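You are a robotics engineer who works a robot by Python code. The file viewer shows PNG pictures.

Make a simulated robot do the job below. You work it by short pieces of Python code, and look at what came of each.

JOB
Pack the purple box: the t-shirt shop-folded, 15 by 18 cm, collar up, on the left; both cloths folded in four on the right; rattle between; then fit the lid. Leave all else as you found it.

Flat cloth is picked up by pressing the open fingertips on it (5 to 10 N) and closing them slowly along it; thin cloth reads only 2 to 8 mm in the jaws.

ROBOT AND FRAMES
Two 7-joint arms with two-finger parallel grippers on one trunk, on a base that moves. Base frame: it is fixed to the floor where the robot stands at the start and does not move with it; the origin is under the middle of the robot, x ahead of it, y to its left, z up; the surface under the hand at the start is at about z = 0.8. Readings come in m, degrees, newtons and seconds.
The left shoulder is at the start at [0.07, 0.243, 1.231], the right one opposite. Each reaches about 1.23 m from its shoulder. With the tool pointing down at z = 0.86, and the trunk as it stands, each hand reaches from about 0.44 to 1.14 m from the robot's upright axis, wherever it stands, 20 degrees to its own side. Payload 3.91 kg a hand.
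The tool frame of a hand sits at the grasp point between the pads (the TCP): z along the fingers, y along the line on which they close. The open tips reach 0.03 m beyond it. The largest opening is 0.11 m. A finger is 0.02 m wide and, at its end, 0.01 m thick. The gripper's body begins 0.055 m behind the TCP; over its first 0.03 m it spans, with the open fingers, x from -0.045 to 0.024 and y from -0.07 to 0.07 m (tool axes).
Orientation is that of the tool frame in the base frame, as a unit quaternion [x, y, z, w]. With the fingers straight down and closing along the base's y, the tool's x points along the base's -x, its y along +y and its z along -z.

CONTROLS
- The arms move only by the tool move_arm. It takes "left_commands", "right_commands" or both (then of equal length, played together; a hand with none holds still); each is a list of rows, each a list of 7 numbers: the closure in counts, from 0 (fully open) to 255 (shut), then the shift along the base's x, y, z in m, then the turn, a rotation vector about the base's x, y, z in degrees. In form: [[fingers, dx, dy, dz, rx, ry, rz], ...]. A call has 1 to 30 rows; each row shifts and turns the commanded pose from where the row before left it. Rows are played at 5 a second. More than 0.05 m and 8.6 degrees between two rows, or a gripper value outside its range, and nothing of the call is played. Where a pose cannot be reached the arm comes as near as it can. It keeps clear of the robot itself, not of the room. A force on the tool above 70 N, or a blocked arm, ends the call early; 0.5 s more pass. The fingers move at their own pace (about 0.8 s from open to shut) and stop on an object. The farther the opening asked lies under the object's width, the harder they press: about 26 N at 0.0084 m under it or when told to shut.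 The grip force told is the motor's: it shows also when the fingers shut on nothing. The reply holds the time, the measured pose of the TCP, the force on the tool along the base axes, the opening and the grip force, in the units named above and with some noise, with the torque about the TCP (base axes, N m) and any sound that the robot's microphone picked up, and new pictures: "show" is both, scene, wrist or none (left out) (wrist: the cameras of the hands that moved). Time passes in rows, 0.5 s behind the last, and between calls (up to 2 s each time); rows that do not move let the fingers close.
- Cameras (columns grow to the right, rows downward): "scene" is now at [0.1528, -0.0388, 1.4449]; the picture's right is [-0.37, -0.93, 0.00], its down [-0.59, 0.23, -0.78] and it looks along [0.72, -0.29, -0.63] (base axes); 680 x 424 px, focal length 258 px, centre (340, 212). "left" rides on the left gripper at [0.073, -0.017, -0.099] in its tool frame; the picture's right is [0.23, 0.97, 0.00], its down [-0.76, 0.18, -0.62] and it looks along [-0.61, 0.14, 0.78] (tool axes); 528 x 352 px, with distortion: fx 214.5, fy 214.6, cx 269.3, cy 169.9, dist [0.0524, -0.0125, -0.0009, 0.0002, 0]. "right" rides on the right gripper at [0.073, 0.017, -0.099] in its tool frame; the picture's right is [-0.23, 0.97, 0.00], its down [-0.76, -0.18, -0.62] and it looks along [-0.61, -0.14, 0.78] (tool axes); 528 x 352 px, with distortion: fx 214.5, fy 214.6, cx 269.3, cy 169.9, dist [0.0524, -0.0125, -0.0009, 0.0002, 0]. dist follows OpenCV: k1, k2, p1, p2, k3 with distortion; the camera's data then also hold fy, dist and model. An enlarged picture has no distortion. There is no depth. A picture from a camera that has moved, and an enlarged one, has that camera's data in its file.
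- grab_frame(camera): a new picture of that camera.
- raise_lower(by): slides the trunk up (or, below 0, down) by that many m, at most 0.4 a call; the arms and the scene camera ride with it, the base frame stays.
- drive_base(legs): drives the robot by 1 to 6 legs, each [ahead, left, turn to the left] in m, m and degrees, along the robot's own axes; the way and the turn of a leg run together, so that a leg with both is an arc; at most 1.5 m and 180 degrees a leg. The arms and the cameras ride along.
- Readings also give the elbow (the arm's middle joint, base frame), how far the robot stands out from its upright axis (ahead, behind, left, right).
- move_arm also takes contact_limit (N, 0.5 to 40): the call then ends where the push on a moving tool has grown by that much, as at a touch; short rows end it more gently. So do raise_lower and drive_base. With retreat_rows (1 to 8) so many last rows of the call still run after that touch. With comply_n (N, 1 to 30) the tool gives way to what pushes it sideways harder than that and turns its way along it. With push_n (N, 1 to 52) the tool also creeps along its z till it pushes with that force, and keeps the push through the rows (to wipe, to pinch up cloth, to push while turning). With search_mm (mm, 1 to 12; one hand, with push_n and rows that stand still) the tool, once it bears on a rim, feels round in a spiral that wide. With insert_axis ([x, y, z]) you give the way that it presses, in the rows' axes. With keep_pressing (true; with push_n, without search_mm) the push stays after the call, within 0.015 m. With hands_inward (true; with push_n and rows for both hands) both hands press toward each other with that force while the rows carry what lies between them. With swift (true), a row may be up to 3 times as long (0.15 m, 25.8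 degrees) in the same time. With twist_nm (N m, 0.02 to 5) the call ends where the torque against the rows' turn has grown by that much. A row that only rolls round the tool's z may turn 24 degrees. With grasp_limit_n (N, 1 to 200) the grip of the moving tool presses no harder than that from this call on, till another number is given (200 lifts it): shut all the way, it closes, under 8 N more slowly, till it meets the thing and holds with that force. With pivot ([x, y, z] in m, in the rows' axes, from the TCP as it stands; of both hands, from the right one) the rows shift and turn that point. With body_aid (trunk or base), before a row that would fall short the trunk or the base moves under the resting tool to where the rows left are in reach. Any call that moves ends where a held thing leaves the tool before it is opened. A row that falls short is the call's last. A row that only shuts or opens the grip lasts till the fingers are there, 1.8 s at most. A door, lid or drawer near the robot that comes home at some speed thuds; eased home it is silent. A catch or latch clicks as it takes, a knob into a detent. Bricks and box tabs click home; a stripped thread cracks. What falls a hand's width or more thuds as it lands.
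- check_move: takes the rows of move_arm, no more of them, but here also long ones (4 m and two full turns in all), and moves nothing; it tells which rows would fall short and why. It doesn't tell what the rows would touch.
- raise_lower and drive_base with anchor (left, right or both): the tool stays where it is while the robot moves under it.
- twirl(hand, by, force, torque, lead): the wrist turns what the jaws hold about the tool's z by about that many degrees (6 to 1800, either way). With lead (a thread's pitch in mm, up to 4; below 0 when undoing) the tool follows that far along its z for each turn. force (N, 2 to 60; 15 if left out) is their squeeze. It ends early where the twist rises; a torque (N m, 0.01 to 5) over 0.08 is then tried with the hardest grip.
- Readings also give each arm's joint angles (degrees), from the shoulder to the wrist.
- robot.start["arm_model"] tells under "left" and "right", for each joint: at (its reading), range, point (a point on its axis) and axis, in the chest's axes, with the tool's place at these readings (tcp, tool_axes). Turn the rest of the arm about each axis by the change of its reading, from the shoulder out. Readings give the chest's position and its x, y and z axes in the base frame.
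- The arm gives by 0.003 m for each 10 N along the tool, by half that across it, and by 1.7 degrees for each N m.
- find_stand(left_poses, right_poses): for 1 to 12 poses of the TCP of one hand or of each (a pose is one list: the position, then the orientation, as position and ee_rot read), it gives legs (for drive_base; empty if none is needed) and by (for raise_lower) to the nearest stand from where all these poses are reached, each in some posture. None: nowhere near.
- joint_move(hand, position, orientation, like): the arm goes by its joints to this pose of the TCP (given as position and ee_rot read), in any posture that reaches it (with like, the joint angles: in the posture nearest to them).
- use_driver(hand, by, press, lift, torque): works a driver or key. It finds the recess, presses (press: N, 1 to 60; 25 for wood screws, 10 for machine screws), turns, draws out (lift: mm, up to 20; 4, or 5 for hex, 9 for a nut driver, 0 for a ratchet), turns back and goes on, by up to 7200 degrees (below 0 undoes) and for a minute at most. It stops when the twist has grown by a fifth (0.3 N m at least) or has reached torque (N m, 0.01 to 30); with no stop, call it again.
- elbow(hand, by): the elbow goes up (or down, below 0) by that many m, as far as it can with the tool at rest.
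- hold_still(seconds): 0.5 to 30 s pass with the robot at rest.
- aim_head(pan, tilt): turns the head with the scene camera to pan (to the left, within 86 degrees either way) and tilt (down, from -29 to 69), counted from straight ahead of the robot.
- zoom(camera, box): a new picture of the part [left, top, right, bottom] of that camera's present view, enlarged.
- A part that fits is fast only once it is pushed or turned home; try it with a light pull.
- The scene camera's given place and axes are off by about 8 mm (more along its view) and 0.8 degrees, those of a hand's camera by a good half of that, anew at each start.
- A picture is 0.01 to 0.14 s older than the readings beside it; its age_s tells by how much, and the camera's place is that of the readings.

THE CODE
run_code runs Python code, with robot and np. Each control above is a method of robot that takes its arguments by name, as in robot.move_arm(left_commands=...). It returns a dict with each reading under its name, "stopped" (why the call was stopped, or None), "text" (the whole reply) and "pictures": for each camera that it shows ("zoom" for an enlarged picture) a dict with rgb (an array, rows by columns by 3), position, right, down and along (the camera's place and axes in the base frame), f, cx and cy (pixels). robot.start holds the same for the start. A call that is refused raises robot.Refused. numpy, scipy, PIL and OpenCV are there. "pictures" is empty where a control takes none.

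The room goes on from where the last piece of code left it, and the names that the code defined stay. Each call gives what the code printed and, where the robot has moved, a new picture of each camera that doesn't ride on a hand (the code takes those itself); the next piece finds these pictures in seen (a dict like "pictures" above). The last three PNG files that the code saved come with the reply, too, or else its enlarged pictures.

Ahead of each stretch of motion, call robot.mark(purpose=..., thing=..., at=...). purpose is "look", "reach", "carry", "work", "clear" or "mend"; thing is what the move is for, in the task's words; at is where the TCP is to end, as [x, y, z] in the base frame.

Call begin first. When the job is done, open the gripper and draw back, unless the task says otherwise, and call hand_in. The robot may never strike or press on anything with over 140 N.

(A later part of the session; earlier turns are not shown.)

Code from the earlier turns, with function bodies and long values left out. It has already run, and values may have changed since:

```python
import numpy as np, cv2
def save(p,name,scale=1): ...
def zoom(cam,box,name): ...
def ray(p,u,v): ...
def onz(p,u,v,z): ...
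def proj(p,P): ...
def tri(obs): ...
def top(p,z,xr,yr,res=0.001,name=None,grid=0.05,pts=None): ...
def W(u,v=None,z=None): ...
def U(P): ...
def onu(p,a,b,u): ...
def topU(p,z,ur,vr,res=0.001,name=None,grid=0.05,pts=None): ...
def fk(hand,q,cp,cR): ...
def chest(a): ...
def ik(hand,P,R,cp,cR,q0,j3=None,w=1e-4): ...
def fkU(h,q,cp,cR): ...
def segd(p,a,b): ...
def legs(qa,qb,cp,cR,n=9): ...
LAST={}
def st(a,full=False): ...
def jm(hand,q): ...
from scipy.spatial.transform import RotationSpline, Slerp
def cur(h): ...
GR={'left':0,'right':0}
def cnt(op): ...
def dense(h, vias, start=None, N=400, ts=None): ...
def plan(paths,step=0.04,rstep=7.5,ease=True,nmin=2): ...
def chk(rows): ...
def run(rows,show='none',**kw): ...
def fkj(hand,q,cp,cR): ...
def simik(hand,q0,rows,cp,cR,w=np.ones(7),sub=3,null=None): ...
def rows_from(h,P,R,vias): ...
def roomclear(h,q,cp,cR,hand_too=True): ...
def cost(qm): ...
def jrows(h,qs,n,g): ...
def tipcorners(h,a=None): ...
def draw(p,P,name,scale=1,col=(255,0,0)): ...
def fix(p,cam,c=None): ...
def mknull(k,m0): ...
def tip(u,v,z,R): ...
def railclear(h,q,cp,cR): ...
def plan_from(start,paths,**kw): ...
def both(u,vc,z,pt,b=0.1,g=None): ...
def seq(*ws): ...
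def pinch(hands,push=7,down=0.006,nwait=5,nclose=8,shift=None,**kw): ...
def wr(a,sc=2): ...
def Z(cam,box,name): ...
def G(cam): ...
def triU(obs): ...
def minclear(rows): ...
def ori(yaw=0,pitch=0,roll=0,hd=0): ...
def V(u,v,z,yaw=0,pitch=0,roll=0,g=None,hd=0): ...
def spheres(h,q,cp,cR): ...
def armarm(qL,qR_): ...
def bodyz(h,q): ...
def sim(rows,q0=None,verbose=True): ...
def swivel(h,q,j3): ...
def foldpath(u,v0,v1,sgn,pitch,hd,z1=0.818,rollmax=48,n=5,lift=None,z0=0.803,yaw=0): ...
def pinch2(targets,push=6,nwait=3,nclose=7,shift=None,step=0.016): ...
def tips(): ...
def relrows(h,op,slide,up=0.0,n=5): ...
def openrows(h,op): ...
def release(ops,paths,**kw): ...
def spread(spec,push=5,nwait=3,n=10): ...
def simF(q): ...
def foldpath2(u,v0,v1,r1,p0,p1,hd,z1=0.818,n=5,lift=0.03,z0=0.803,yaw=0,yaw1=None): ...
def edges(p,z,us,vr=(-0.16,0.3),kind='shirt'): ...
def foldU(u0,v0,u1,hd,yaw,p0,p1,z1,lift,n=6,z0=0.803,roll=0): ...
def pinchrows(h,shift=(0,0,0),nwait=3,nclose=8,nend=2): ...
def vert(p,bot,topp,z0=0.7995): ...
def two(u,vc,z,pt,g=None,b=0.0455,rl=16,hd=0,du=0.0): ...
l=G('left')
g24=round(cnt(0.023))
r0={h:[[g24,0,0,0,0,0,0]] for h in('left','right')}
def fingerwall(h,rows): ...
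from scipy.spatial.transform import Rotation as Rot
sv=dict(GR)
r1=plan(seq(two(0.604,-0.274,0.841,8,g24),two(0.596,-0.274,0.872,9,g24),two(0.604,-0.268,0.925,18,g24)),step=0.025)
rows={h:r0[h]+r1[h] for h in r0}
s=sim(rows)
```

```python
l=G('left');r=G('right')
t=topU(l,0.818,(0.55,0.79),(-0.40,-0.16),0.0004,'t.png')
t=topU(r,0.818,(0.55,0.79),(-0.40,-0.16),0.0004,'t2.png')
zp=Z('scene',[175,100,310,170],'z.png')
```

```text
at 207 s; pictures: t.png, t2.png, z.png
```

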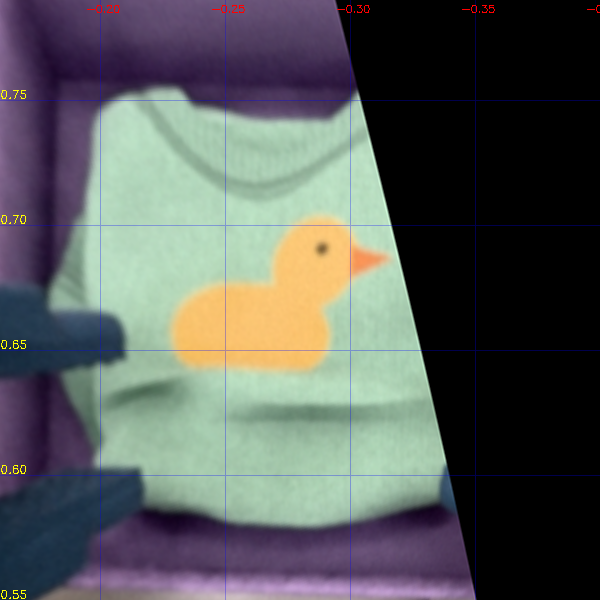

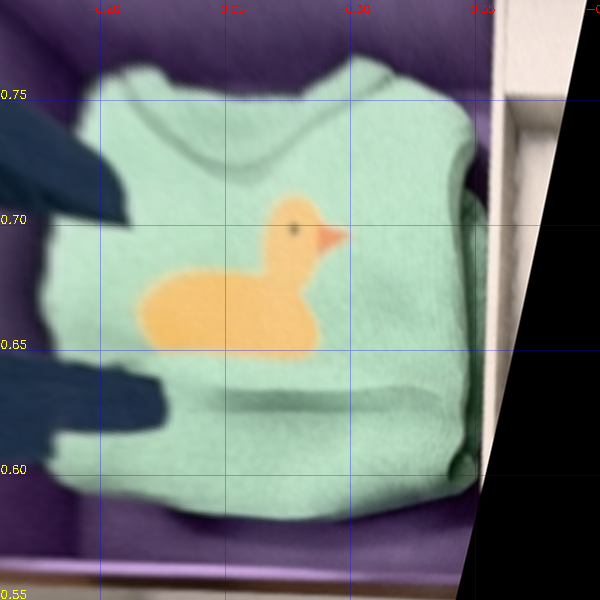

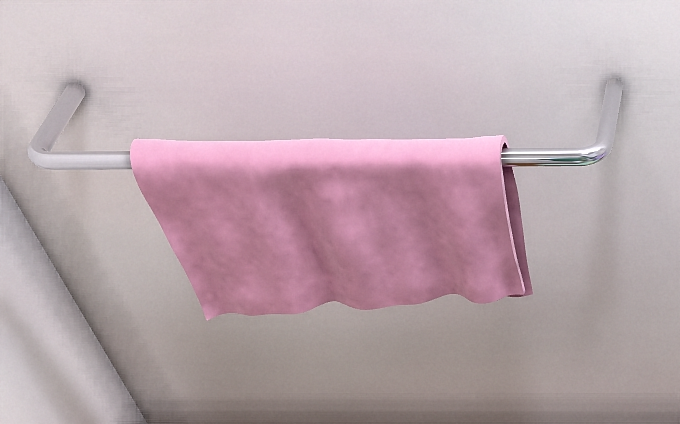

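```python
z1=Z('left',[170,80,330,190],'l.png')
z2=Z('right',[190,90,350,190],'r.png')
z3=Z('right',[150,0,330,90],'z.png')
print(U(l['position']),U(r['position']))
```

```text
[ 0.577  -0.2587  1.0664] [ 0.55   -0.4189  1.016 ]
at 207 s; pictures: l.png, r.png, z.png
```

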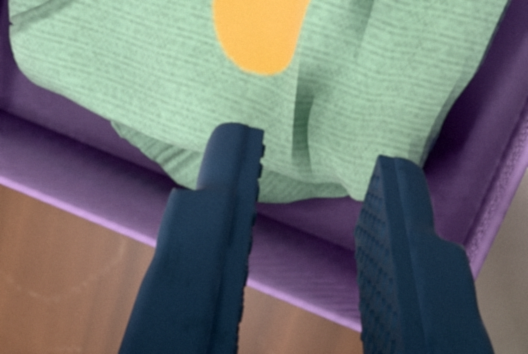

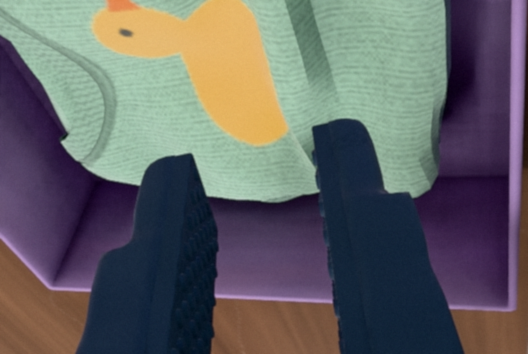

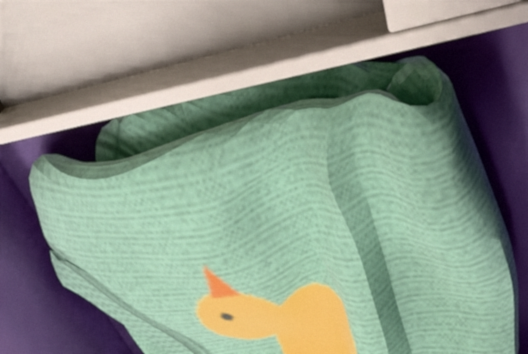

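```python
t=topU(l,0.867,(0.55,0.79),(-0.28,-0.12),0.0003,'t.png',grid=0.02)
t=topU(r,0.867,(0.55,0.79),(-0.28,-0.12),0.0003,'t2.png',grid=0.02)
```

```text
at 207 s; pictures: t.png, t2.png
```

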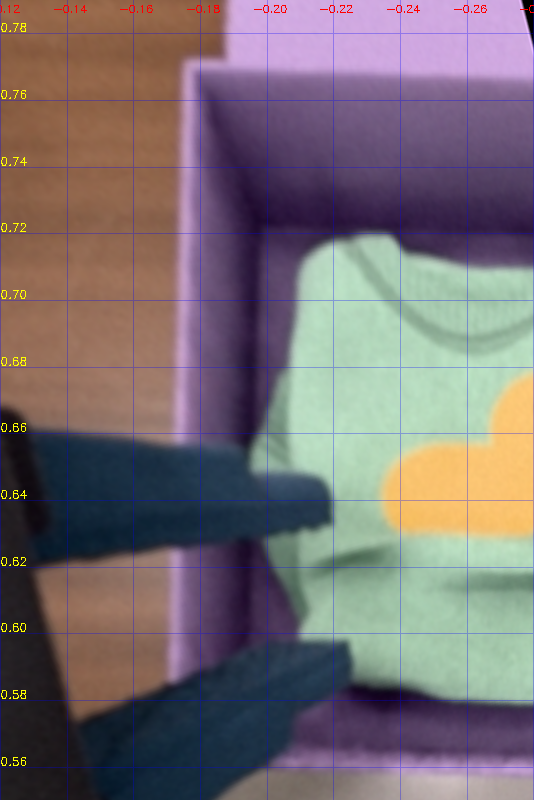

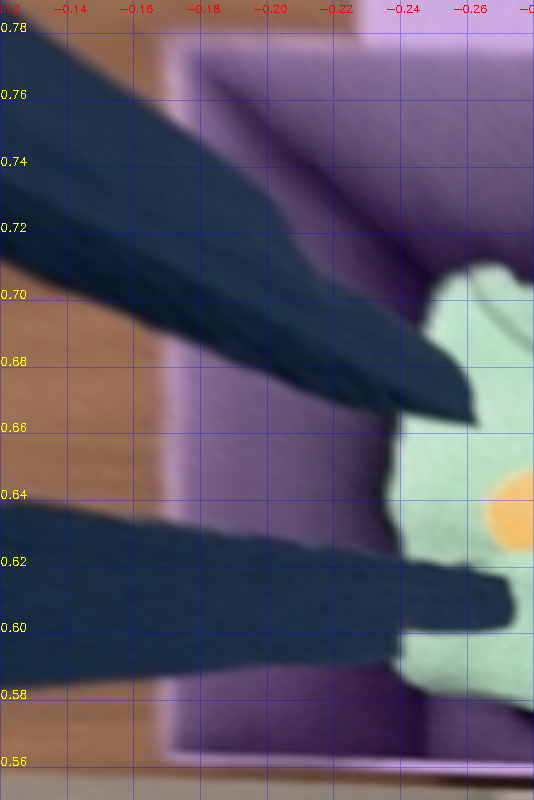

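```python
g36=round(cnt(0.036))
rows=plan({'left':[V(0.635,-0.185,0.925,48,14,-8,g36),V(0.671,-0.1645,0.885,0,6,0,g36)]},step=0.03,rstep=8.3)
s=sim(rows); ok=chk(rows)
if ok and s['clear']>0.03 and s['aa']>0.012:
    robot.mark(purpose="reach",thing="t-shirt",at=W(0.672,-0.164,0.836).tolist())
    a=run(rows,show='wrist'); wr(a)
    l=G('left'); t=topU(l,0.87,(0.58,0.76),(-0.26,-0.10),0.0003,'t.png',grid=0.02)
```

```text
left arm 0.200 @11 [0.46 0.3  1.03] rail 0.369 body over table/box 0.098 umax 0.708 vmax -0.094 end q [  40    8  -68   96   36 -100   71] j2min -1 j6min -101
  arm-arm 0.025 @0 of 13
13 rows: every row is in reach
t 210.6 stopped None
  left U [ 0.6677 -0.1653  0.9156] F [ 0.3 -0.1 -0.2] open 0.0364 grip 0.0 elb [0.47  0.3   1.028] q [  40    8  -68   96   35 -101   72]
  right U [ 0.5951 -0.322   0.952 ] F [0.1 0.1 0. ] open 0.0224 grip 0.0 elb [ 0.078 -0.388  0.916] q [ -7  17   8 126  35 -99 -79]
   ["left joints allow a turn about the tool's z of: [270.0, -120.0]", 'stops so far: 2, the hardest at 87 N']
at 211 s; pictures: scene, l.png, t.png
```

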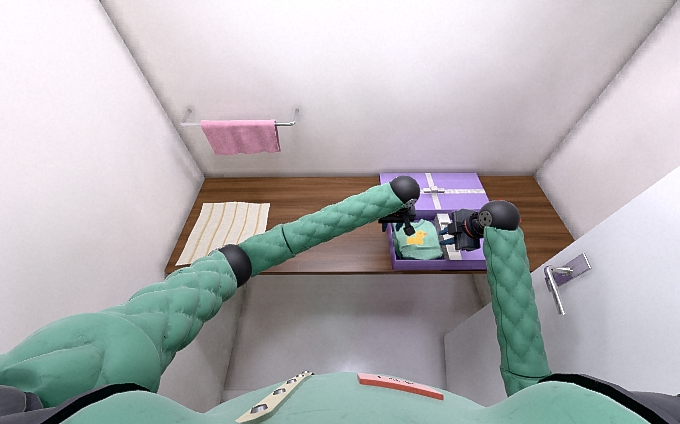

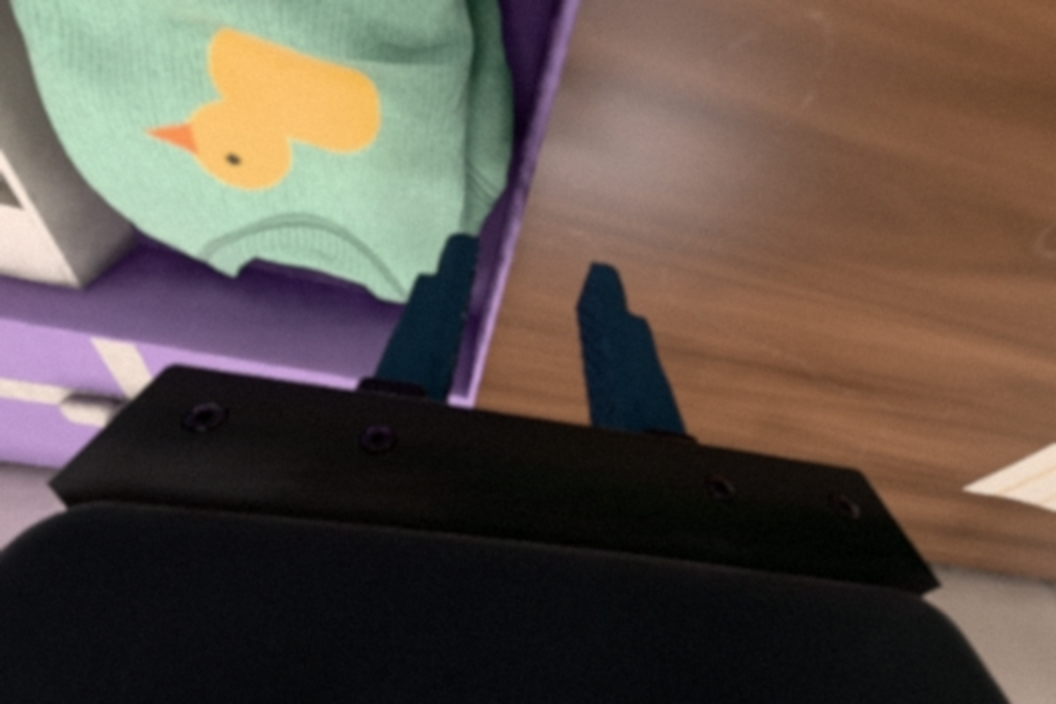

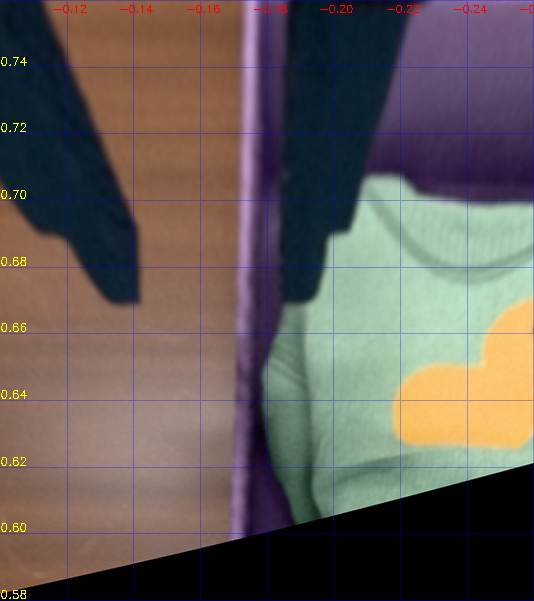

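```python
rows=plan({'left':[V(0.668,-0.1615,0.86,0,6,0,g36),V(0.666,-0.1603,0.8055,0,6,0,g36)]},step=0.012,ease=True)
a=run(rows,show='wrist',contact_limit=3); wr(a); print(tips())
```

```text
t 214.7 stopped stopped in row 9 (left hand): the force on the tool changed by as much as was asked; the commanded pose now lies on the row's line, as far along as the tool got
  left U [ 0.6625 -0.1596  0.8372] F [0.2 0.1 0.5] open 0.0364 grip 0.2 elb [0.447 0.307 1.01 ] q [ 37   9 -71  91  32 -93  70]
  right U [ 0.5952 -0.3221  0.952 ] F [ 0.   0.  -0.1] open 0.0224 grip 0.0 elb [ 0.078 -0.388  0.916] q [ -7  17   8 126  35 -99 -79]
   ["left joints allow a turn about the tool's z of: [270.0, -120.0]", 'stops so far: 2, the hardest at 87 N', "stopped in row 9 (left hand): the force on the tool changed by as much as was asked; the commanded pose now lies on the row's line, as far along as the tool got"]
left tip [ 0.6657 -0.1597  0.8074]
right tip [ 0.6044 -0.3141  0.9246]
None
at 215 s; pictures: scene, l.png
```

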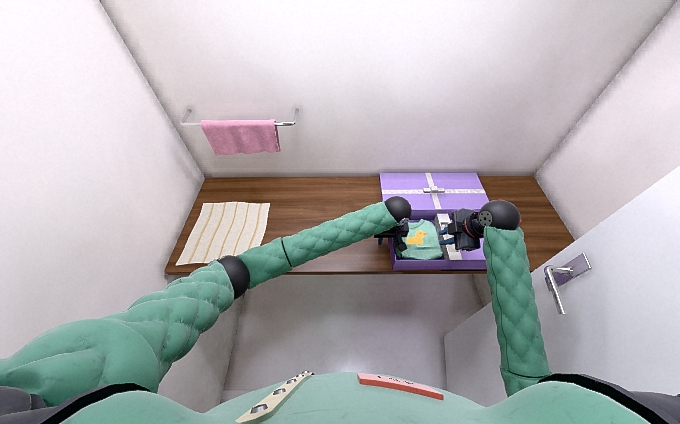

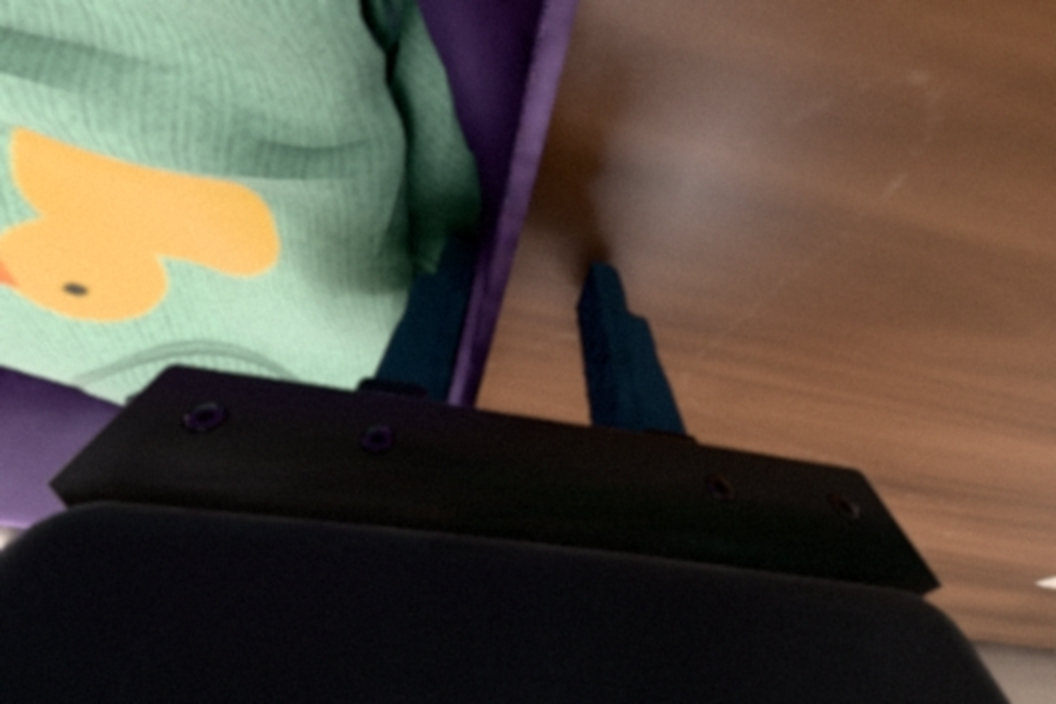

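```python
robot.mark(purpose="work",thing="t-shirt",at=W(0.663,-0.18,0.837).tolist())
rows=plan({'left':[V(0.666,-0.164,0.8068,0,6,0,g36),V(0.666,-0.1805,0.8068,0,6,0,g36)]},step=0.004,ease=True)
a=run(rows,show='wrist'); wr(a); print(tips())
l=G('left'); t=topU(l,0.812,(0.58,0.76),(-0.28,-0.14),0.0003,'t.png',grid=0.02)
```

```text
t 216.4 stopped None
  left U [ 0.6631 -0.1803  0.8369] F [-0.2  1.   1.6] open 0.0364 grip 0.1 elb [0.45  0.287 1.009] q [ 37   7 -71  89  32 -93  70]
  right U [ 0.595  -0.3221  0.9521] F [0.1 0.  0.1] open 0.0224 grip 0.1 elb [ 0.078 -0.388  0.916] q [ -7  17   8 126  35 -99 -79]
   ["left joints allow a turn about the tool's z of: [270.0, -110.0]", 'stops so far: 2, the hardest at 87 N']
left tip [ 0.6662 -0.1804  0.8071]
right tip [ 0.6042 -0.3141  0.9247]
None
at 217 s; pictures: scene, l.png, t.png
```

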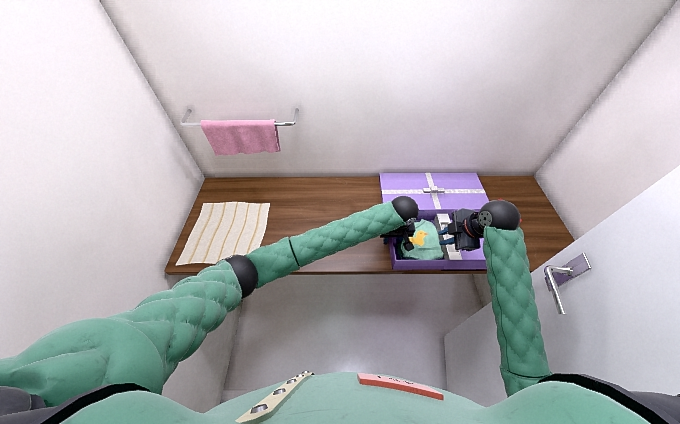

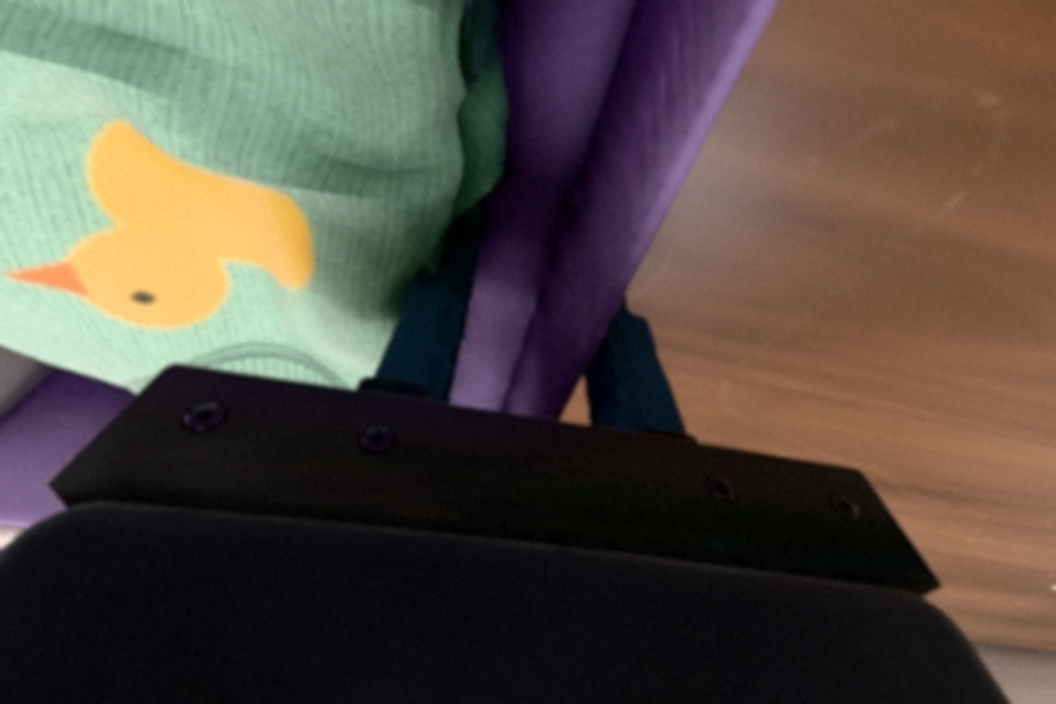

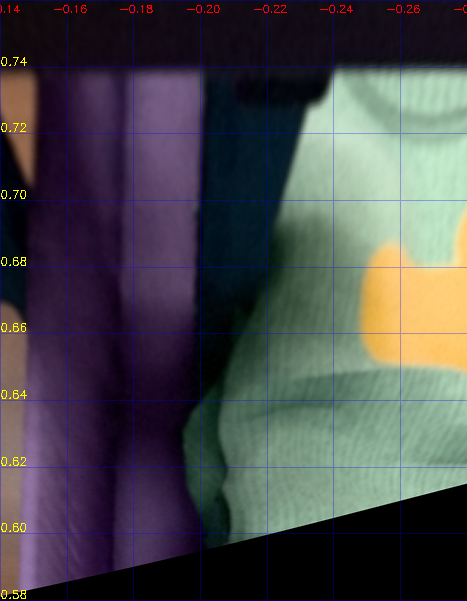

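```python
robot.mark(purpose="clear",thing="t-shirt",at=W(0.663,-0.17,0.95).tolist())
rows=plan({'left':[V(0.666,-0.179,0.815,0,6,0,g36),V(0.666,-0.172,0.85,0,6,0,g36),V(0.664,-0.168,0.89,0,7,0,g36),V(0.66,-0.155,0.925,8,10,0,g36)]},step=0.028,ease=True)
a=run(rows,show='wrist'); wr(a)
l=G('left'); t=topU(l,0.82,(0.55,0.79),(-0.40,-0.16),0.0004,'t.png')
z=Z('scene',[385,205,455,265],'z.png')
```

```text
t 218.7 stopped None
  left U [ 0.6547 -0.1549  0.954 ] F [ 0.1 -0.1 -0.2] open 0.0364 grip 0.1 elb [0.462 0.308 1.022] q [  39    9  -66  102   31 -104   80]
  right U [ 0.5949 -0.3219  0.9522] F [ 0.1 -0.1  0.1] open 0.0224 grip 0.1 elb [ 0.078 -0.388  0.916] q [ -7  17   8 126  35 -99 -79]
   ["left joints allow a turn about the tool's z of: [290.0, -110.0]", 'stops so far: 2, the hardest at 87 N']
at 219 s; pictures: scene, l.png, t.png, z.png
```

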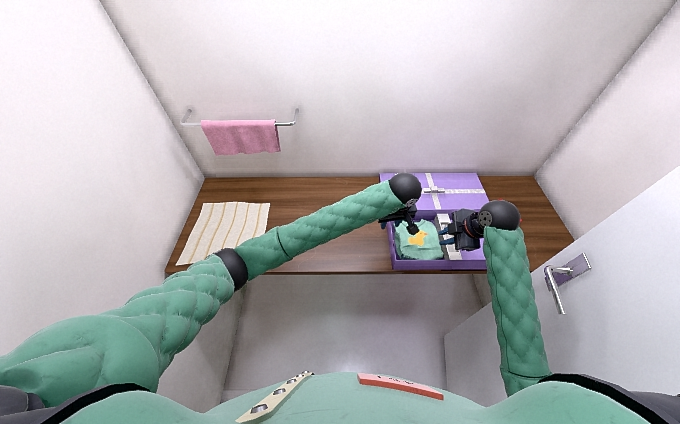

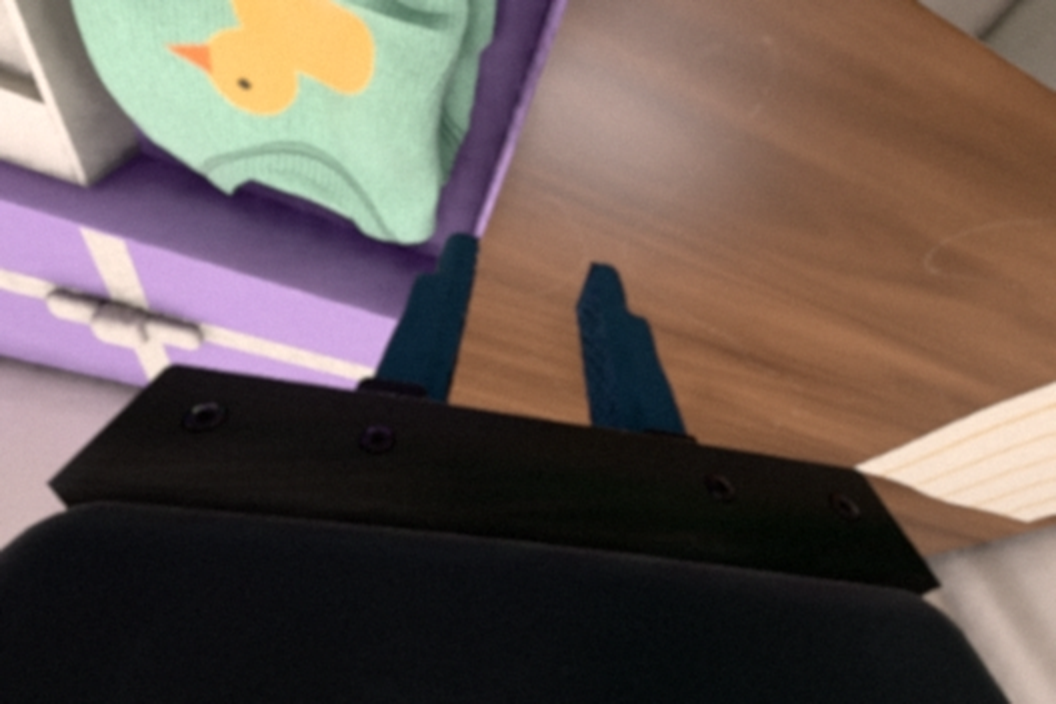

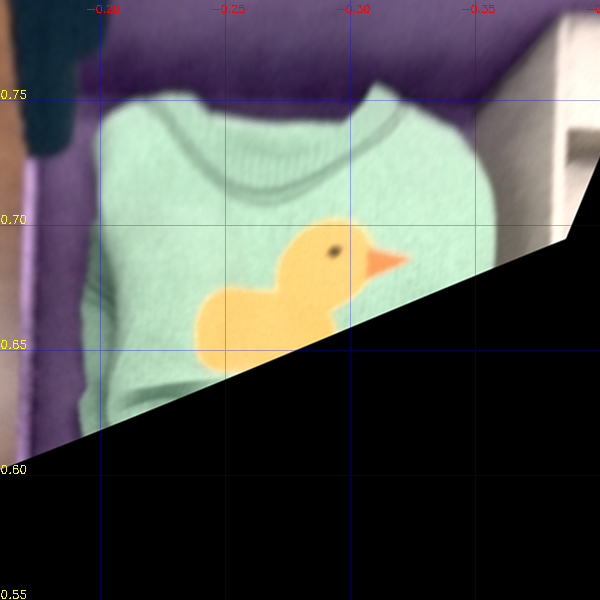

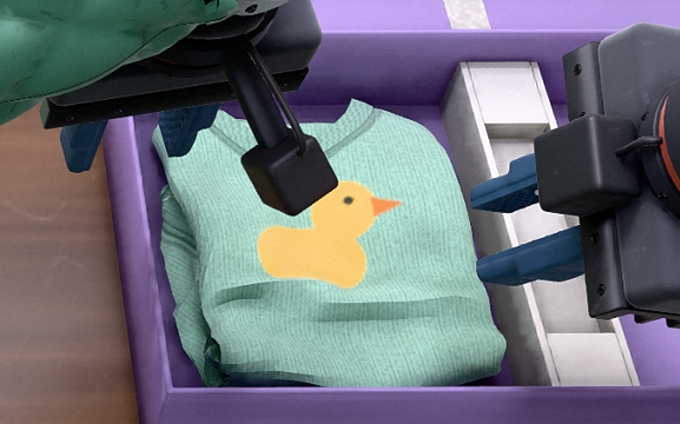

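```python
zs=Z('scene',[160,190,290,280],'z.png')
t=topU(zs,0.801,(0.55,0.92),(0.25,0.62),0.0005,'t.png')
print(U(zs['position']))
print(LAST['text'][:1500])
```

```text
[0.1798 0.0144 1.6253]
t: 218.7
left_position: [0.5912, -0.3211, 0.954]
left_ee_rot: [0.063, 0.994, -0.017, 0.085]
left_wrist_force: [0.1, -0.1, -0.2]
left_ft_torque: [0.02, 0.01, -0.01]
left_opening: 0.0364
left_finger_force: 0.1
left_joint angles: [39.1, 8.9, -66.3, 102.1, 30.7, -104.5, 79.7]
left_elbow: [0.527, 0.176, 1.022]
right_position: [0.4897, -0.4666, 0.9522]
right_ee_rot: [-0.579, 0.789, -0.038, 0.204]
right_wrist_force: [0.1, -0.1, 0.1]
right_ft_torque: [0.0, 0.02, 0.0]
right_opening: 0.0224
right_finger_force: 0.1
right_joint angles: [-7.0, 17.1, 7.8, 126.0, 34.7, -99.3, -79.1]
right_elbow: [-0.026, -0.395, 0.916]
left joints allow a turn about the tool's z of: [290.0, -110.0]
trunk travel left (down, up): [-0.877, 0.063]
robot x, y, heading: [0.0444, 0.0082, -15.4]
stands out: [0.65, 0.27, 0.37, 0.48]
chest position: [0.0497, 0.0031, 1.4311]
chest axes: [[0.9627, -0.2706, -0.0062], [0.2707, 0.9627, 0.0021], [0.0054, -0.0037, 1.0]]
head pan, tilt: [0.0, 52.0]
stops so far: 2, the hardest at 87 N
at 219 s; pictures: z.png, t.png
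```

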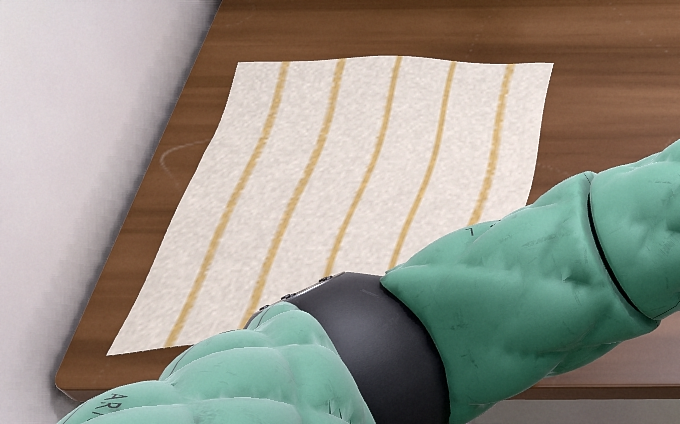

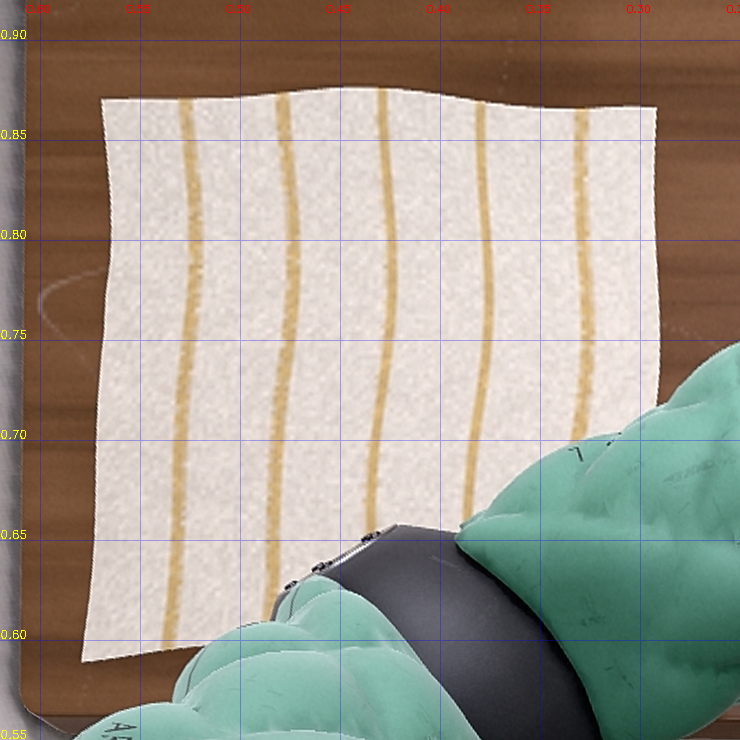

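```python
def pair(u,vl,vr,z,pt,g=None,rl=0,rr=0,ul=None,ur=None,yl=90,yr=90): return {'left':V(u if ul is None else ul,vl,z,yl,pt,rl,g),'right':V(u if ur is None else ur,vr,z,yr,pt,rr,g)}
g32=round(cnt(0.032))
rowsA=plan(seq(pair(0.69,0.16,-0.03,0.955,14,g32,rl=2,rr=10,yl=50),pair(0.725,0.515,0.335,0.905,4,g32,rl=5,rr=8)),step=0.048)
s=sim(rowsA); chk(rowsA)
# next stages
def endpose(rows):
    o={}
    for h,r in rows.items():
        p,R=cur(h)
        for x in r: p=p+np.array(x[1:4]);R=Rot.from_rotvec(np.radians(x[4:7])).as_matrix()@R
        o[h]=(p,R)
    return o
def simseq(stages,step=0.03):
    st0=None;q=None;allr=None
    for i,w in enumerate(stages):
        r=plan(w,step=step) if st0 is None else plan_from(st0,w,step=step)
        print('-- stage',i); s=sim(r,q); q={h:s[h] for h in('left','right')}
        st0=dict(st0 or {}); 
        for h in w: st0[h]=w[h][-1][:2]
```

```text
left arm -0.124 @16 [0.24 0.68 1.11] rail 0.159 body over table/box 0.142 umax 0.784 vmax 0.552 end q [ 15  52 -23 103  47 -94 114] j2min 11 j6min -105
right arm 0.058 @0 [ 0.09 -0.38  0.91] rail 0.159 body over table/box 0.129 umax 0.784 vmax 0.368 end q [  25  -20  -39   78    5 -101  -46] j2min -19 j6min -109
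  arm-arm 0.043 @16 of 17
17 rows: every row is in reach
at 219 s; pictures: scene
```

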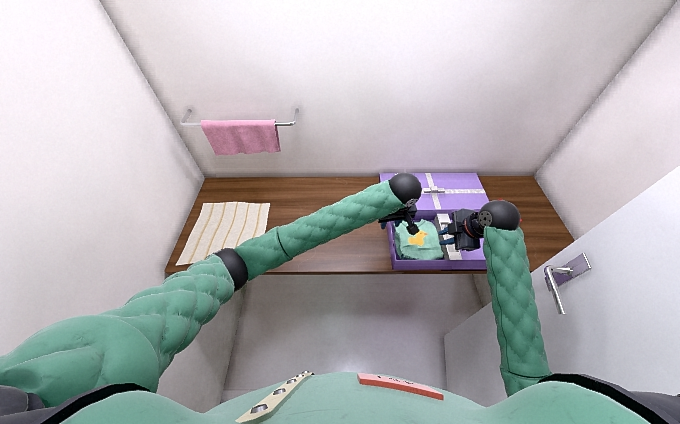

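```python
def postures(h,via,j3s,seed=None,cpR=None):
    cp,cR=cpR or chest(LAST)
    q=np.array(seed if seed is not None else LAST[h+'_joint angles'],float)
    p0,R0_,_=fk(h,q,cp,cR)
    sl=Slerp([0,1],Rot.from_matrix([R0_,via[1]]))
    j30=q[2]
    for s_ in np.linspace(0,1,9)[1:]:
        q,e=ik(h,p0+(via[0]-p0)*s_,sl(s_).as_matrix(),cp,cR,q,j30+(j3s[0]-j30)*s_)
    for j3 in j3s:
        for x in np.linspace(q[2],j3,3)[1:]: q,e=ik(h,via[0],via[1],cp,cR,q,x)
        print(h,np.round(q).astype(int),'elb',fkU(h,q,cp,cR)[2][3].round(2),'clear %.3f'%roomclear(h,q,cp,cR,False),'e',np.round(e,4))
print('striped left'); postures('left',V(0.731,0.52,0.803,90,0,3),[-40,-20,0,10,20,30])
print('striped right'); postures('right',V(0.727,0.345,0.803,90,0,8),[-40,-20,0,20,40,60])
print('pink left'); postures('left',V(0.942,0.44,1.12,90,22,0),[-60,-40,-20,0,20])
print('pink right'); postures('right',V(0.942,0.26,1.12,90,22,0),[-40,-20,0,20,40,60])
```

```text
striped left
left [ 23  53 -40  90  53 -82 114] elb [0.27 0.68 1.13] clear -0.125 e 0.0
left [ 14  42 -20  90  41 -91 105] elb [0.24 0.62 1.04] clear -0.062 e 0.0
left [  10   26    0   90   23 -101   90] elb [0.23 0.5  0.96] clear 0.056 e 0.0
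left [  11   17   10   90   11 -104   80] elb [0.25 0.42 0.93] clear 0.077 e 0.0
left [  14    7   20   90   -1 -105   69] elb [0.27 0.34 0.92] clear 0.097 e 0.0
left [  18   -2   30   90  -13 -104   59] elb [0.3  0.26 0.93] clear 0.116 e 0.0
striped right
right [ 27 -19 -40  64  10 -91 -46] elb [ 0.36 -0.03  1.  ] clear 0.160 e 0.0
right [ 24 -23 -32  64   2 -92 -52] elb [0.33 0.   1.  ] clear 0.159 e 0.0021
right [ 24 -23 -32  65   2 -92 -52] elb [0.33 0.   1.  ] clear 0.159 e 0.0053
right [ 23 -23 -31  65   2 -92 -53] elb [0.33 0.   1.  ] clear 0.158 e 0.0084
right [ 23 -23 -31  65   2 -92 -53] elb [0.33 0.   0.99] clear 0.157 e 0.0114
right [ 23 -23 -30  65   1 -92 -54] elb [0.33 0.   0.99] clear 0.156 e 0.0144
pink left
left [ 61  54 -60  91  62 -77 123] elb [0.42 0.68 1.28] clear -0.123 e 0.0
left [ 49  47 -40  91  53 -87 117] elb [0.42 0.64 1.2 ] clear -0.088 e 0.0
left [ 40  36 -20  91  39 -97 107] elb [0.42 0.57 1.11] clear -0.013 e 0.0
left [  37   19    0   91   19 -106   91] elb [0.44 0.43 1.05] clear 0.118 e 0.0
left [  40    0   20   91   -6 -108   69] elb [0.48 0.27 1.04] clear 0.165 e 0.0
pink right
right [  52  -14  -40   68   10 -100  -48] elb [ 0.53 -0.07  1.14] clear 0.190 e 0.0
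right [  46  -23  -25   68   -8 -100  -59] elb [ 0.48 -0.    1.12] clear 0.202 e 0.0008
right [  46  -23  -25   68   -8 -100  -59] elb [ 0.48 -0.    1.12] clear 0.201 e 0.0036
right [  46  -23  -25   68   -8 -100  -60] elb [ 0.48 -0.    1.12] clear 0.201 e 0.0064
right [  46  -23  -24   68   -8 -100  -60] elb [ 0.48 -0.    1.12] clear 0.200 e 0.0092
right [  46  -23  -24   68   -8 -100  -60] elb [ 0.48 -0.    1.12] clear 0.199 e 0.0119
at 219 s; pictures: none, as the robot has not moved
```

```python
for j3 in(-50,-42,-35):
  q=swivel('left',LAST['left_joint angles'],j3); print('swivel',j3,np.round(q),fkU('left',q,*chest(LAST))[2][3].round(3))
  for yl in (30,55,80):
    rowsA=plan(seq(pair(0.69,0.16,-0.03,0.945,16,g32,rl=0,rr=10,yl=yl),pair(0.725,0.515,0.335,0.90,10,g32,rl=3,rr=8)),step=0.048)
    s=sim({'left':rowsA['left']},{'left':q})
```

```text
swivel -50 [  25.   -0.  -50.  102.   12. -111.   62.] [0.355 0.229 0.952]
left arm 0.039 @16 [0.2  0.51 0.96] rail 0.173 body over table/box 0.141 umax 0.775 vmax 0.556 end q [   7   28    5  105   25 -103   92] j2min 1 j6min -111
  arm-arm 0.118 @0 of 17
left arm 0.051 @16 [0.21 0.5  0.96] rail 0.173 body over table/box 0.141 umax 0.775 vmax 0.556 end q [   7   26    6  105   23 -103   90] j2min 1 j6min -111
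  arm-arm 0.116 @0 of 17
left arm 0.060 @19 [0.21 0.49 0.95] rail 0.173 body over table/box 0.141 umax 0.775 vmax 0.556 end q [   7   25    7  105   22 -104   89] j2min 0 j6min -112
  arm-arm 0.106 @0 of 20
swivel -42 [  18.   -7.  -42.  102.    0. -112.   51.] [0.298 0.172 0.933]
left arm 0.087 @16 [0.23 0.39 0.92] rail 0.173 body over table/box 0.141 umax 0.775 vmax 0.556 end q [  10   13   17  105    9 -107   76] j2min -5 j6min -112
  arm-arm 0.118 @0 of 17
left arm 0.091 @16 [0.24 0.38 0.92] rail 0.173 body over table/box 0.141 umax 0.775 vmax 0.556 end q [  10   11   18  105    8 -108   74] j2min -5 j6min -112
  arm-arm 0.116 @0 of 17
left arm 0.094 @19 [0.24 0.36 0.92] rail 0.173 body over table/box 0.141 umax 0.775 vmax 0.556 end q [  11   10   19  105    6 -108   72] j2min -6 j6min -112
  arm-arm 0.106 @0 of 20
swivel -35 [  12.  -14.  -35.  102.  -11. -111.   41.] [0.247 0.111 0.931]
left arm 0.113 @16 [0.28 0.29 0.92] rail 0.173 body over table/box 0.141 umax 0.775 vmax 0.556 end q [  15    1   27  105   -5 -108   62] j2min -12 j6min -112
  arm-arm 0.118 @0 of 17
left arm 0.114 @16 [0.28 0.28 0.92] rail 0.173 body over table/box 0.141 umax 0.775 vmax 0.556 end q [  15    1   27  105   -5 -108   61] j2min -12 j6min -111
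  arm-arm 0.116 @0 of 17
left arm 0.108 @19 [0.27 0.31 0.92] rail 0.173 body over table/box 0.141 umax 0.775 vmax 0.556 end q [  13    4   25  105   -2 -108   65] j2min -13 j6min -111
  arm-arm 0.106 @0 of 20
at 219 s; pictures: none, as the robot has not moved
```

```python
w1=pair(0.70,0.20,0.02,0.935,16,g32,rl=0,rr=8,yl=90)
w0={'left':V(0.675,0.0,0.94,45,14,0,g32),'right':V(0.645,-0.18,0.94,90,18,14,g32)}
rows1=plan(seq(w0,w1),step=0.048)
s=sim(rows1); print(fkU('left',s['left'],*chest(LAST))[2][3].round(3))
w2=pair(0.725,0.515,0.335,0.885,8,g32,rl=3,rr=8)
rows2=plan_from({h:w1[h][:2] for h in w1},seq(w2),step=0.048)
for j3 in(-25,-18,-10):
    q=swivel('left',s['left'],j3); print('swivel',j3,np.round(q),fkU('left',q,*chest(LAST))[2][3].round(3))
    sim(rows2,{'left':q,'right':s['right']})
```

```text
left arm 0.034 @12 [0.28 0.52 0.99] rail 0.199 body over table/box 0.141 umax 0.739 vmax 0.246 end q [  17   31  -33  118   26 -101  132] j2min 10 j6min -105
right arm 0.054 @0 [ 0.08 -0.38  0.91] rail 0.243 body over table/box 0.125 umax 0.739 vmax 0.054 end q [  11    0  -26  113    5 -105  -61] j2min 0 j6min -104
  arm-arm 0.053 @12 of 13
[0.283 0.519 0.989]
swivel -25 [  13.   24.  -25.  118.   20. -105.  124.] [0.256 0.462 0.952]
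left arm -0.061 @8 [0.2  0.61 1.03] rail 0.175 body over table/box 0.159 umax 0.778 vmax 0.556 end q [  8  41  -9 103  37 -95 105] j2min 25 j6min -104
right arm 0.196 @8 [ 0.33 -0.02  0.98] rail 0.176 body over table/box 0.156 umax 0.777 vmax 0.368 end q [ 23 -20 -39  79   0 -97 -47] j2min -20 j6min -104
  arm-arm 0.047 @8 of 9
swivel -18 [  10.   16.  -18.  118.   13. -107.  114.] [0.233 0.395 0.922]
left arm -0.003 @8 [0.2  0.56 0.99] rail 0.175 body over table/box 0.159 umax 0.778 vmax 0.556 end q [   7   33   -1  103   30 -100   97] j2min 17 j6min -106
right arm 0.196 @8 [ 0.33 -0.02  0.98] rail 0.176 body over table/box 0.156 umax 0.777 vmax 0.368 end q [ 23 -20 -39  79   0 -97 -47] j2min -20 j6min -104
  arm-arm 0.047 @8 of 9
swivel -10 [   7.    5.  -10.  118.    3. -109.  102.] [0.211 0.3   0.902]
left arm 0.067 @8 [0.21 0.47 0.95] rail 0.175 body over table/box 0.159 umax 0.778 vmax 0.556 end q [   8   23    8  103   19 -105   87] j2min 6 j6min -108
right arm 0.196 @8 [ 0.33 -0.02  0.98] rail 0.176 body over table/box 0.156 umax 0.777 vmax 0.368 end q [ 23 -20 -39  79   0 -97 -47] j2min -20 j6min -104
  arm-arm 0.047 @8 of 9
at 219 s; pictures: none, as the robot has not moved
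```

```python
w1=pair(0.70,0.12,-0.05,0.935,16,g32,rl=0,rr=9,yl=90)
w0={'left':V(0.675,-0.03,0.938,45,14,0,g32),'right':V(0.645,-0.20,0.938,90,18,14,g32)}
rows1=plan(seq(w0,w1),step=0.048,rstep=8.3)
s=sim(rows1); print(fkU('left',s['left'],*chest(LAST))[2][3].round(3))
for j3 in(-30,-25,-20,-15,-10):
    q=swivel('left',s['left'],j3); print('swivel',j3,np.round(q),fkU('left',q,*chest(LAST))[2][3].round(3))
if s['clear']>0.04 and chk(rows1):
    robot.mark(purpose="reach",thing="striped cloth",at=W(0.73,0.52,0.833).tolist())
    a=run(rows1)
```

```text
left arm 0.095 @11 [0.31 0.46 0.97] rail 0.202 body over table/box 0.140 umax 0.739 vmax 0.166 end q [  20   24  -37  117   22 -104  135] j2min 10 j6min -106
right arm 0.054 @0 [ 0.08 -0.38  0.91] rail 0.287 body over table/box 0.122 umax 0.739 vmax -0.017 end q [  10    4  -20  116   10 -105  -64] j2min 4 j6min -104
  arm-arm 0.045 @11 of 12
[0.311 0.458 0.97 ]
swivel -30 [  15.   17.  -30.  117.   14. -107.  126.] [0.278 0.4   0.937]
swivel -25 [  12.   12.  -25.  117.    9. -109.  119.] [0.256 0.353 0.919]
swivel -20 [  10.    6.  -20.  117.    2. -109.  112.] [0.235 0.299 0.907]
swivel -15 [   8.   -1.  -15.  117.   -4. -109.  104.] [0.216 0.24  0.902]
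swivel -10 [   6.   -8.  -10.  117.  -11. -108.   96.] [0.201 0.176 0.905]
12 rows: every row is in reach
t 222.2 stopped None
  left U [0.6923 0.1194 0.9639] F [-0.1 -0.  -0.1] open 0.0335 grip 0.1 elb [0.302 0.438 0.956] q [  18   22  -35  117   19 -105  132]
  right U [ 0.6918 -0.0533  0.9634] F [-0.2 -0.1  0.1] open 0.0315 grip 0.0 elb [ 0.228 -0.249  0.904] q [   9    4  -20  116   10 -105  -65]
   ["left joints allow a turn about the tool's z of: [360.0, -70.0]", "right joints allow a turn about the tool's z of: [30.0, -200.0]", 'stops so far: 2, the hardest at 87 N']
at 222 s; pictures: scene
```

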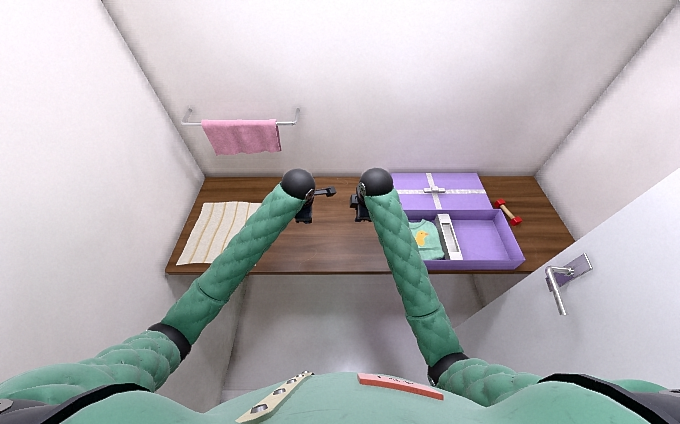

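```python
a=robot.elbow(hand='left',by=-0.05); st(a)
w2=pair(0.725,0.515,0.335,0.885,8,g32,rl=3,rr=8)
rows2=plan(seq(w2),step=0.048)
s=sim(rows2); chk(rows2)
```

```text
t 223.4 stopped None
  left U [0.6921 0.118  0.9641] F [ 0.2  0.1 -0.2] open 0.0335 grip 0.0 elb [0.244 0.318 0.91 ] q [  11    8  -22  117    5 -109  115]
  right U [ 0.6917 -0.0545  0.9636] F [ 0.1 -0.2 -0.2] open 0.0315 grip 0.0 elb [ 0.228 -0.249  0.904] q [   9    4  -20  116   10 -105  -65]
   ['stops so far: 2, the hardest at 87 N']
left arm 0.018 @9 [0.2  0.54 0.97] rail 0.177 body over table/box 0.158 umax 0.777 vmax 0.557 end q [   7   30    2  103   28 -101   95] j2min 9 j6min -108
right arm 0.196 @9 [ 0.32 -0.02  0.98] rail 0.177 body over table/box 0.156 umax 0.777 vmax 0.368 end q [ 22 -20 -38  79   0 -97 -48] j2min -20 j6min -104
  arm-arm 0.044 @0 of 10
10 rows: every row is in reach
at 223 s; pictures: scene
```

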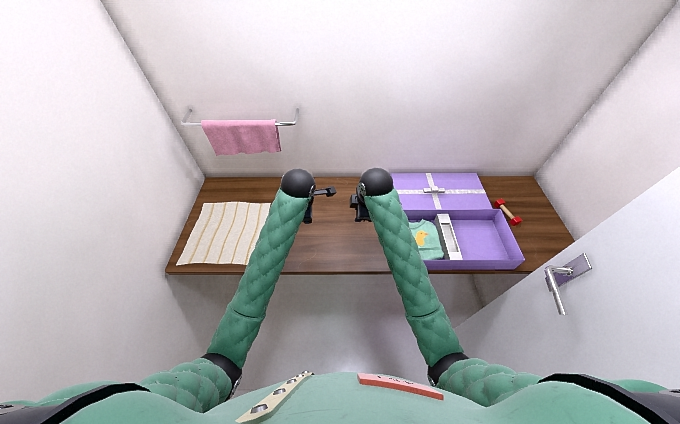

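```python
zs=Z('scene',[160,190,290,280],'z.png')
t=topU(zs,0.801,(0.55,0.92),(0.25,0.62),0.0005,'t.png')
for vl,rl,pt in[(0.51,12,8),(0.51,20,8),(0.50,12,4),(0.51,12,16),(0.51,0,8)]:
    print(vl,rl,pt); r_=plan({'left':[V(0.725,vl,0.885,90,pt,rl,g32)]},step=0.048); sim(r_)
```

```text
0.51 12 8
left arm 0.009 @9 [0.21 0.54 0.98] rail 0.178 body over table/box 0.152 umax 0.777 vmax 0.536 end q [   7   32   -3  105   20 -102   97] j2min 9 j6min -108
  arm-arm 0.068 @0 of 10
0.51 20 8
left arm 0.001 @9 [0.21 0.55 0.98] rail 0.181 body over table/box 0.146 umax 0.777 vmax 0.520 end q [   8   33   -8  105   13 -102   99] j2min 9 j6min -109
  arm-arm 0.066 @0 of 10
0.5 12 4
left arm 0.012 @9 [0.22 0.54 0.98] rail 0.171 body over table/box 0.157 umax 0.783 vmax 0.525 end q [   9   31   -5  103   21 -106   98] j2min 9 j6min -109
  arm-arm 0.067 @0 of 10
0.51 12 16
left arm 0.009 @9 [0.18 0.54 0.97] rail 0.195 body over table/box 0.142 umax 0.763 vmax 0.537 end q [  3  32  -1 108  19 -94  97] j2min 9 j6min -108
  arm-arm 0.067 @0 of 10
0.51 0 8
left arm 0.023 @9 [0.2  0.53 0.97] rail 0.177 body over table/box 0.159 umax 0.777 vmax 0.557 end q [   7   29    3  103   30 -101   94] j2min 9 j6min -108
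  arm-arm 0.069 @0 of 10
at 223 s; pictures: z.png, t.png
```

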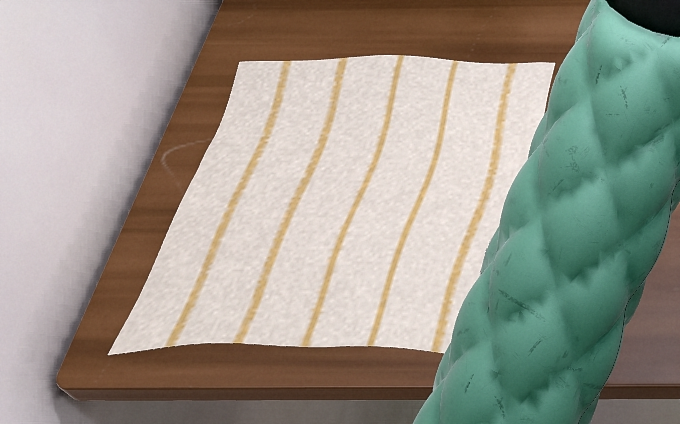

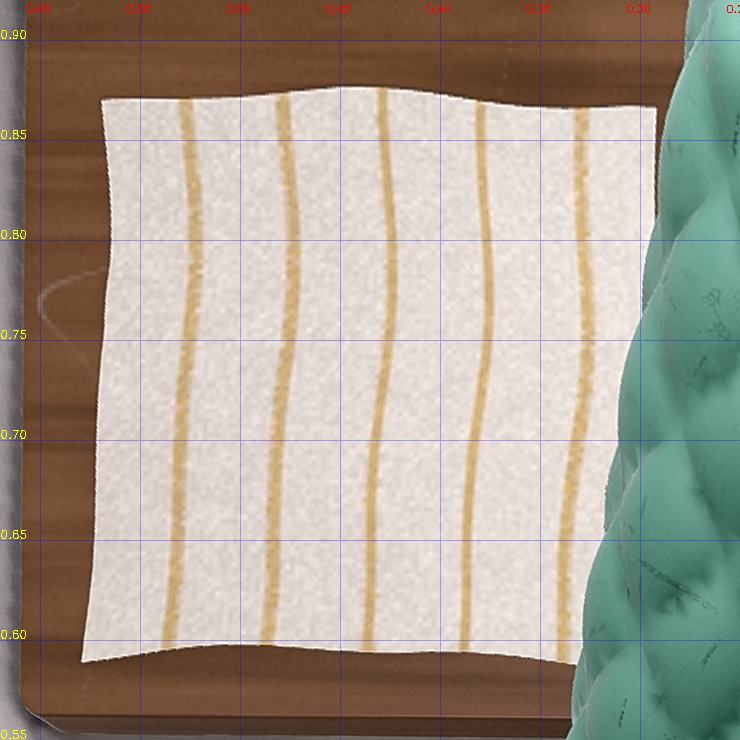

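```python
a=robot.elbow(hand='left',by=-0.02); st(a)
w2=pair(0.725,0.515,0.345,0.885,8,g32,rl=0,rr=4)
rows2=plan(seq(w2),step=0.048)
s=sim(rows2)
if s['clear']>0.05 and chk(rows2):
    a=run(rows2,show='wrist'); wr(a)
```

```text
t 224.2 stopped None
  left U [0.6919 0.1173 0.9642] F [ 0.2 -0.1 -0.2] open 0.0335 grip 0.1 elb [0.228 0.277 0.903] q [   9    3  -18  117    0 -109  109]
  right U [ 0.6914 -0.055   0.9635] F [ 0.   0.  -0.3] open 0.0315 grip 0.0 elb [ 0.228 -0.249  0.904] q [   9    4  -20  116   10 -105  -65]
   ['stops so far: 2, the hardest at 87 N']
left arm 0.052 @9 [0.21 0.49 0.95] rail 0.177 body over table/box 0.159 umax 0.777 vmax 0.563 end q [   8   25    8  103   25 -104   89] j2min 4 j6min -108
right arm 0.198 @8 [ 0.33 -0.01  0.98] rail 0.177 body over table/box 0.158 umax 0.777 vmax 0.385 end q [ 24 -21 -40  76  -2 -99 -46] j2min -21 j6min -105
  arm-arm 0.037 @9 of 10
10 rows: every row is in reach
t 226.7 stopped None
  left U [0.7206 0.5167 0.9141] F [ 0.1 -0.3 -0.2] open 0.0335 grip 0.1 elb [0.215 0.476 0.945] q [   8   23    9  103   24 -105   87]
  right U [0.7205 0.3439 0.9145] F [ 0.2 -0.  -0.2] open 0.0315 grip 0.0 elb [ 0.422 -0.088  1.012] q [ 35 -12 -56  77  18 -97 -32]
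   ["left joints allow a turn about the tool's z of: [290.0, -120.0]", "right joints allow a turn about the tool's z of: [0.0, -170.0]", 'stops so far: 2, the hardest at 87 N']
at 227 s; pictures: scene, l.png, r.png
```

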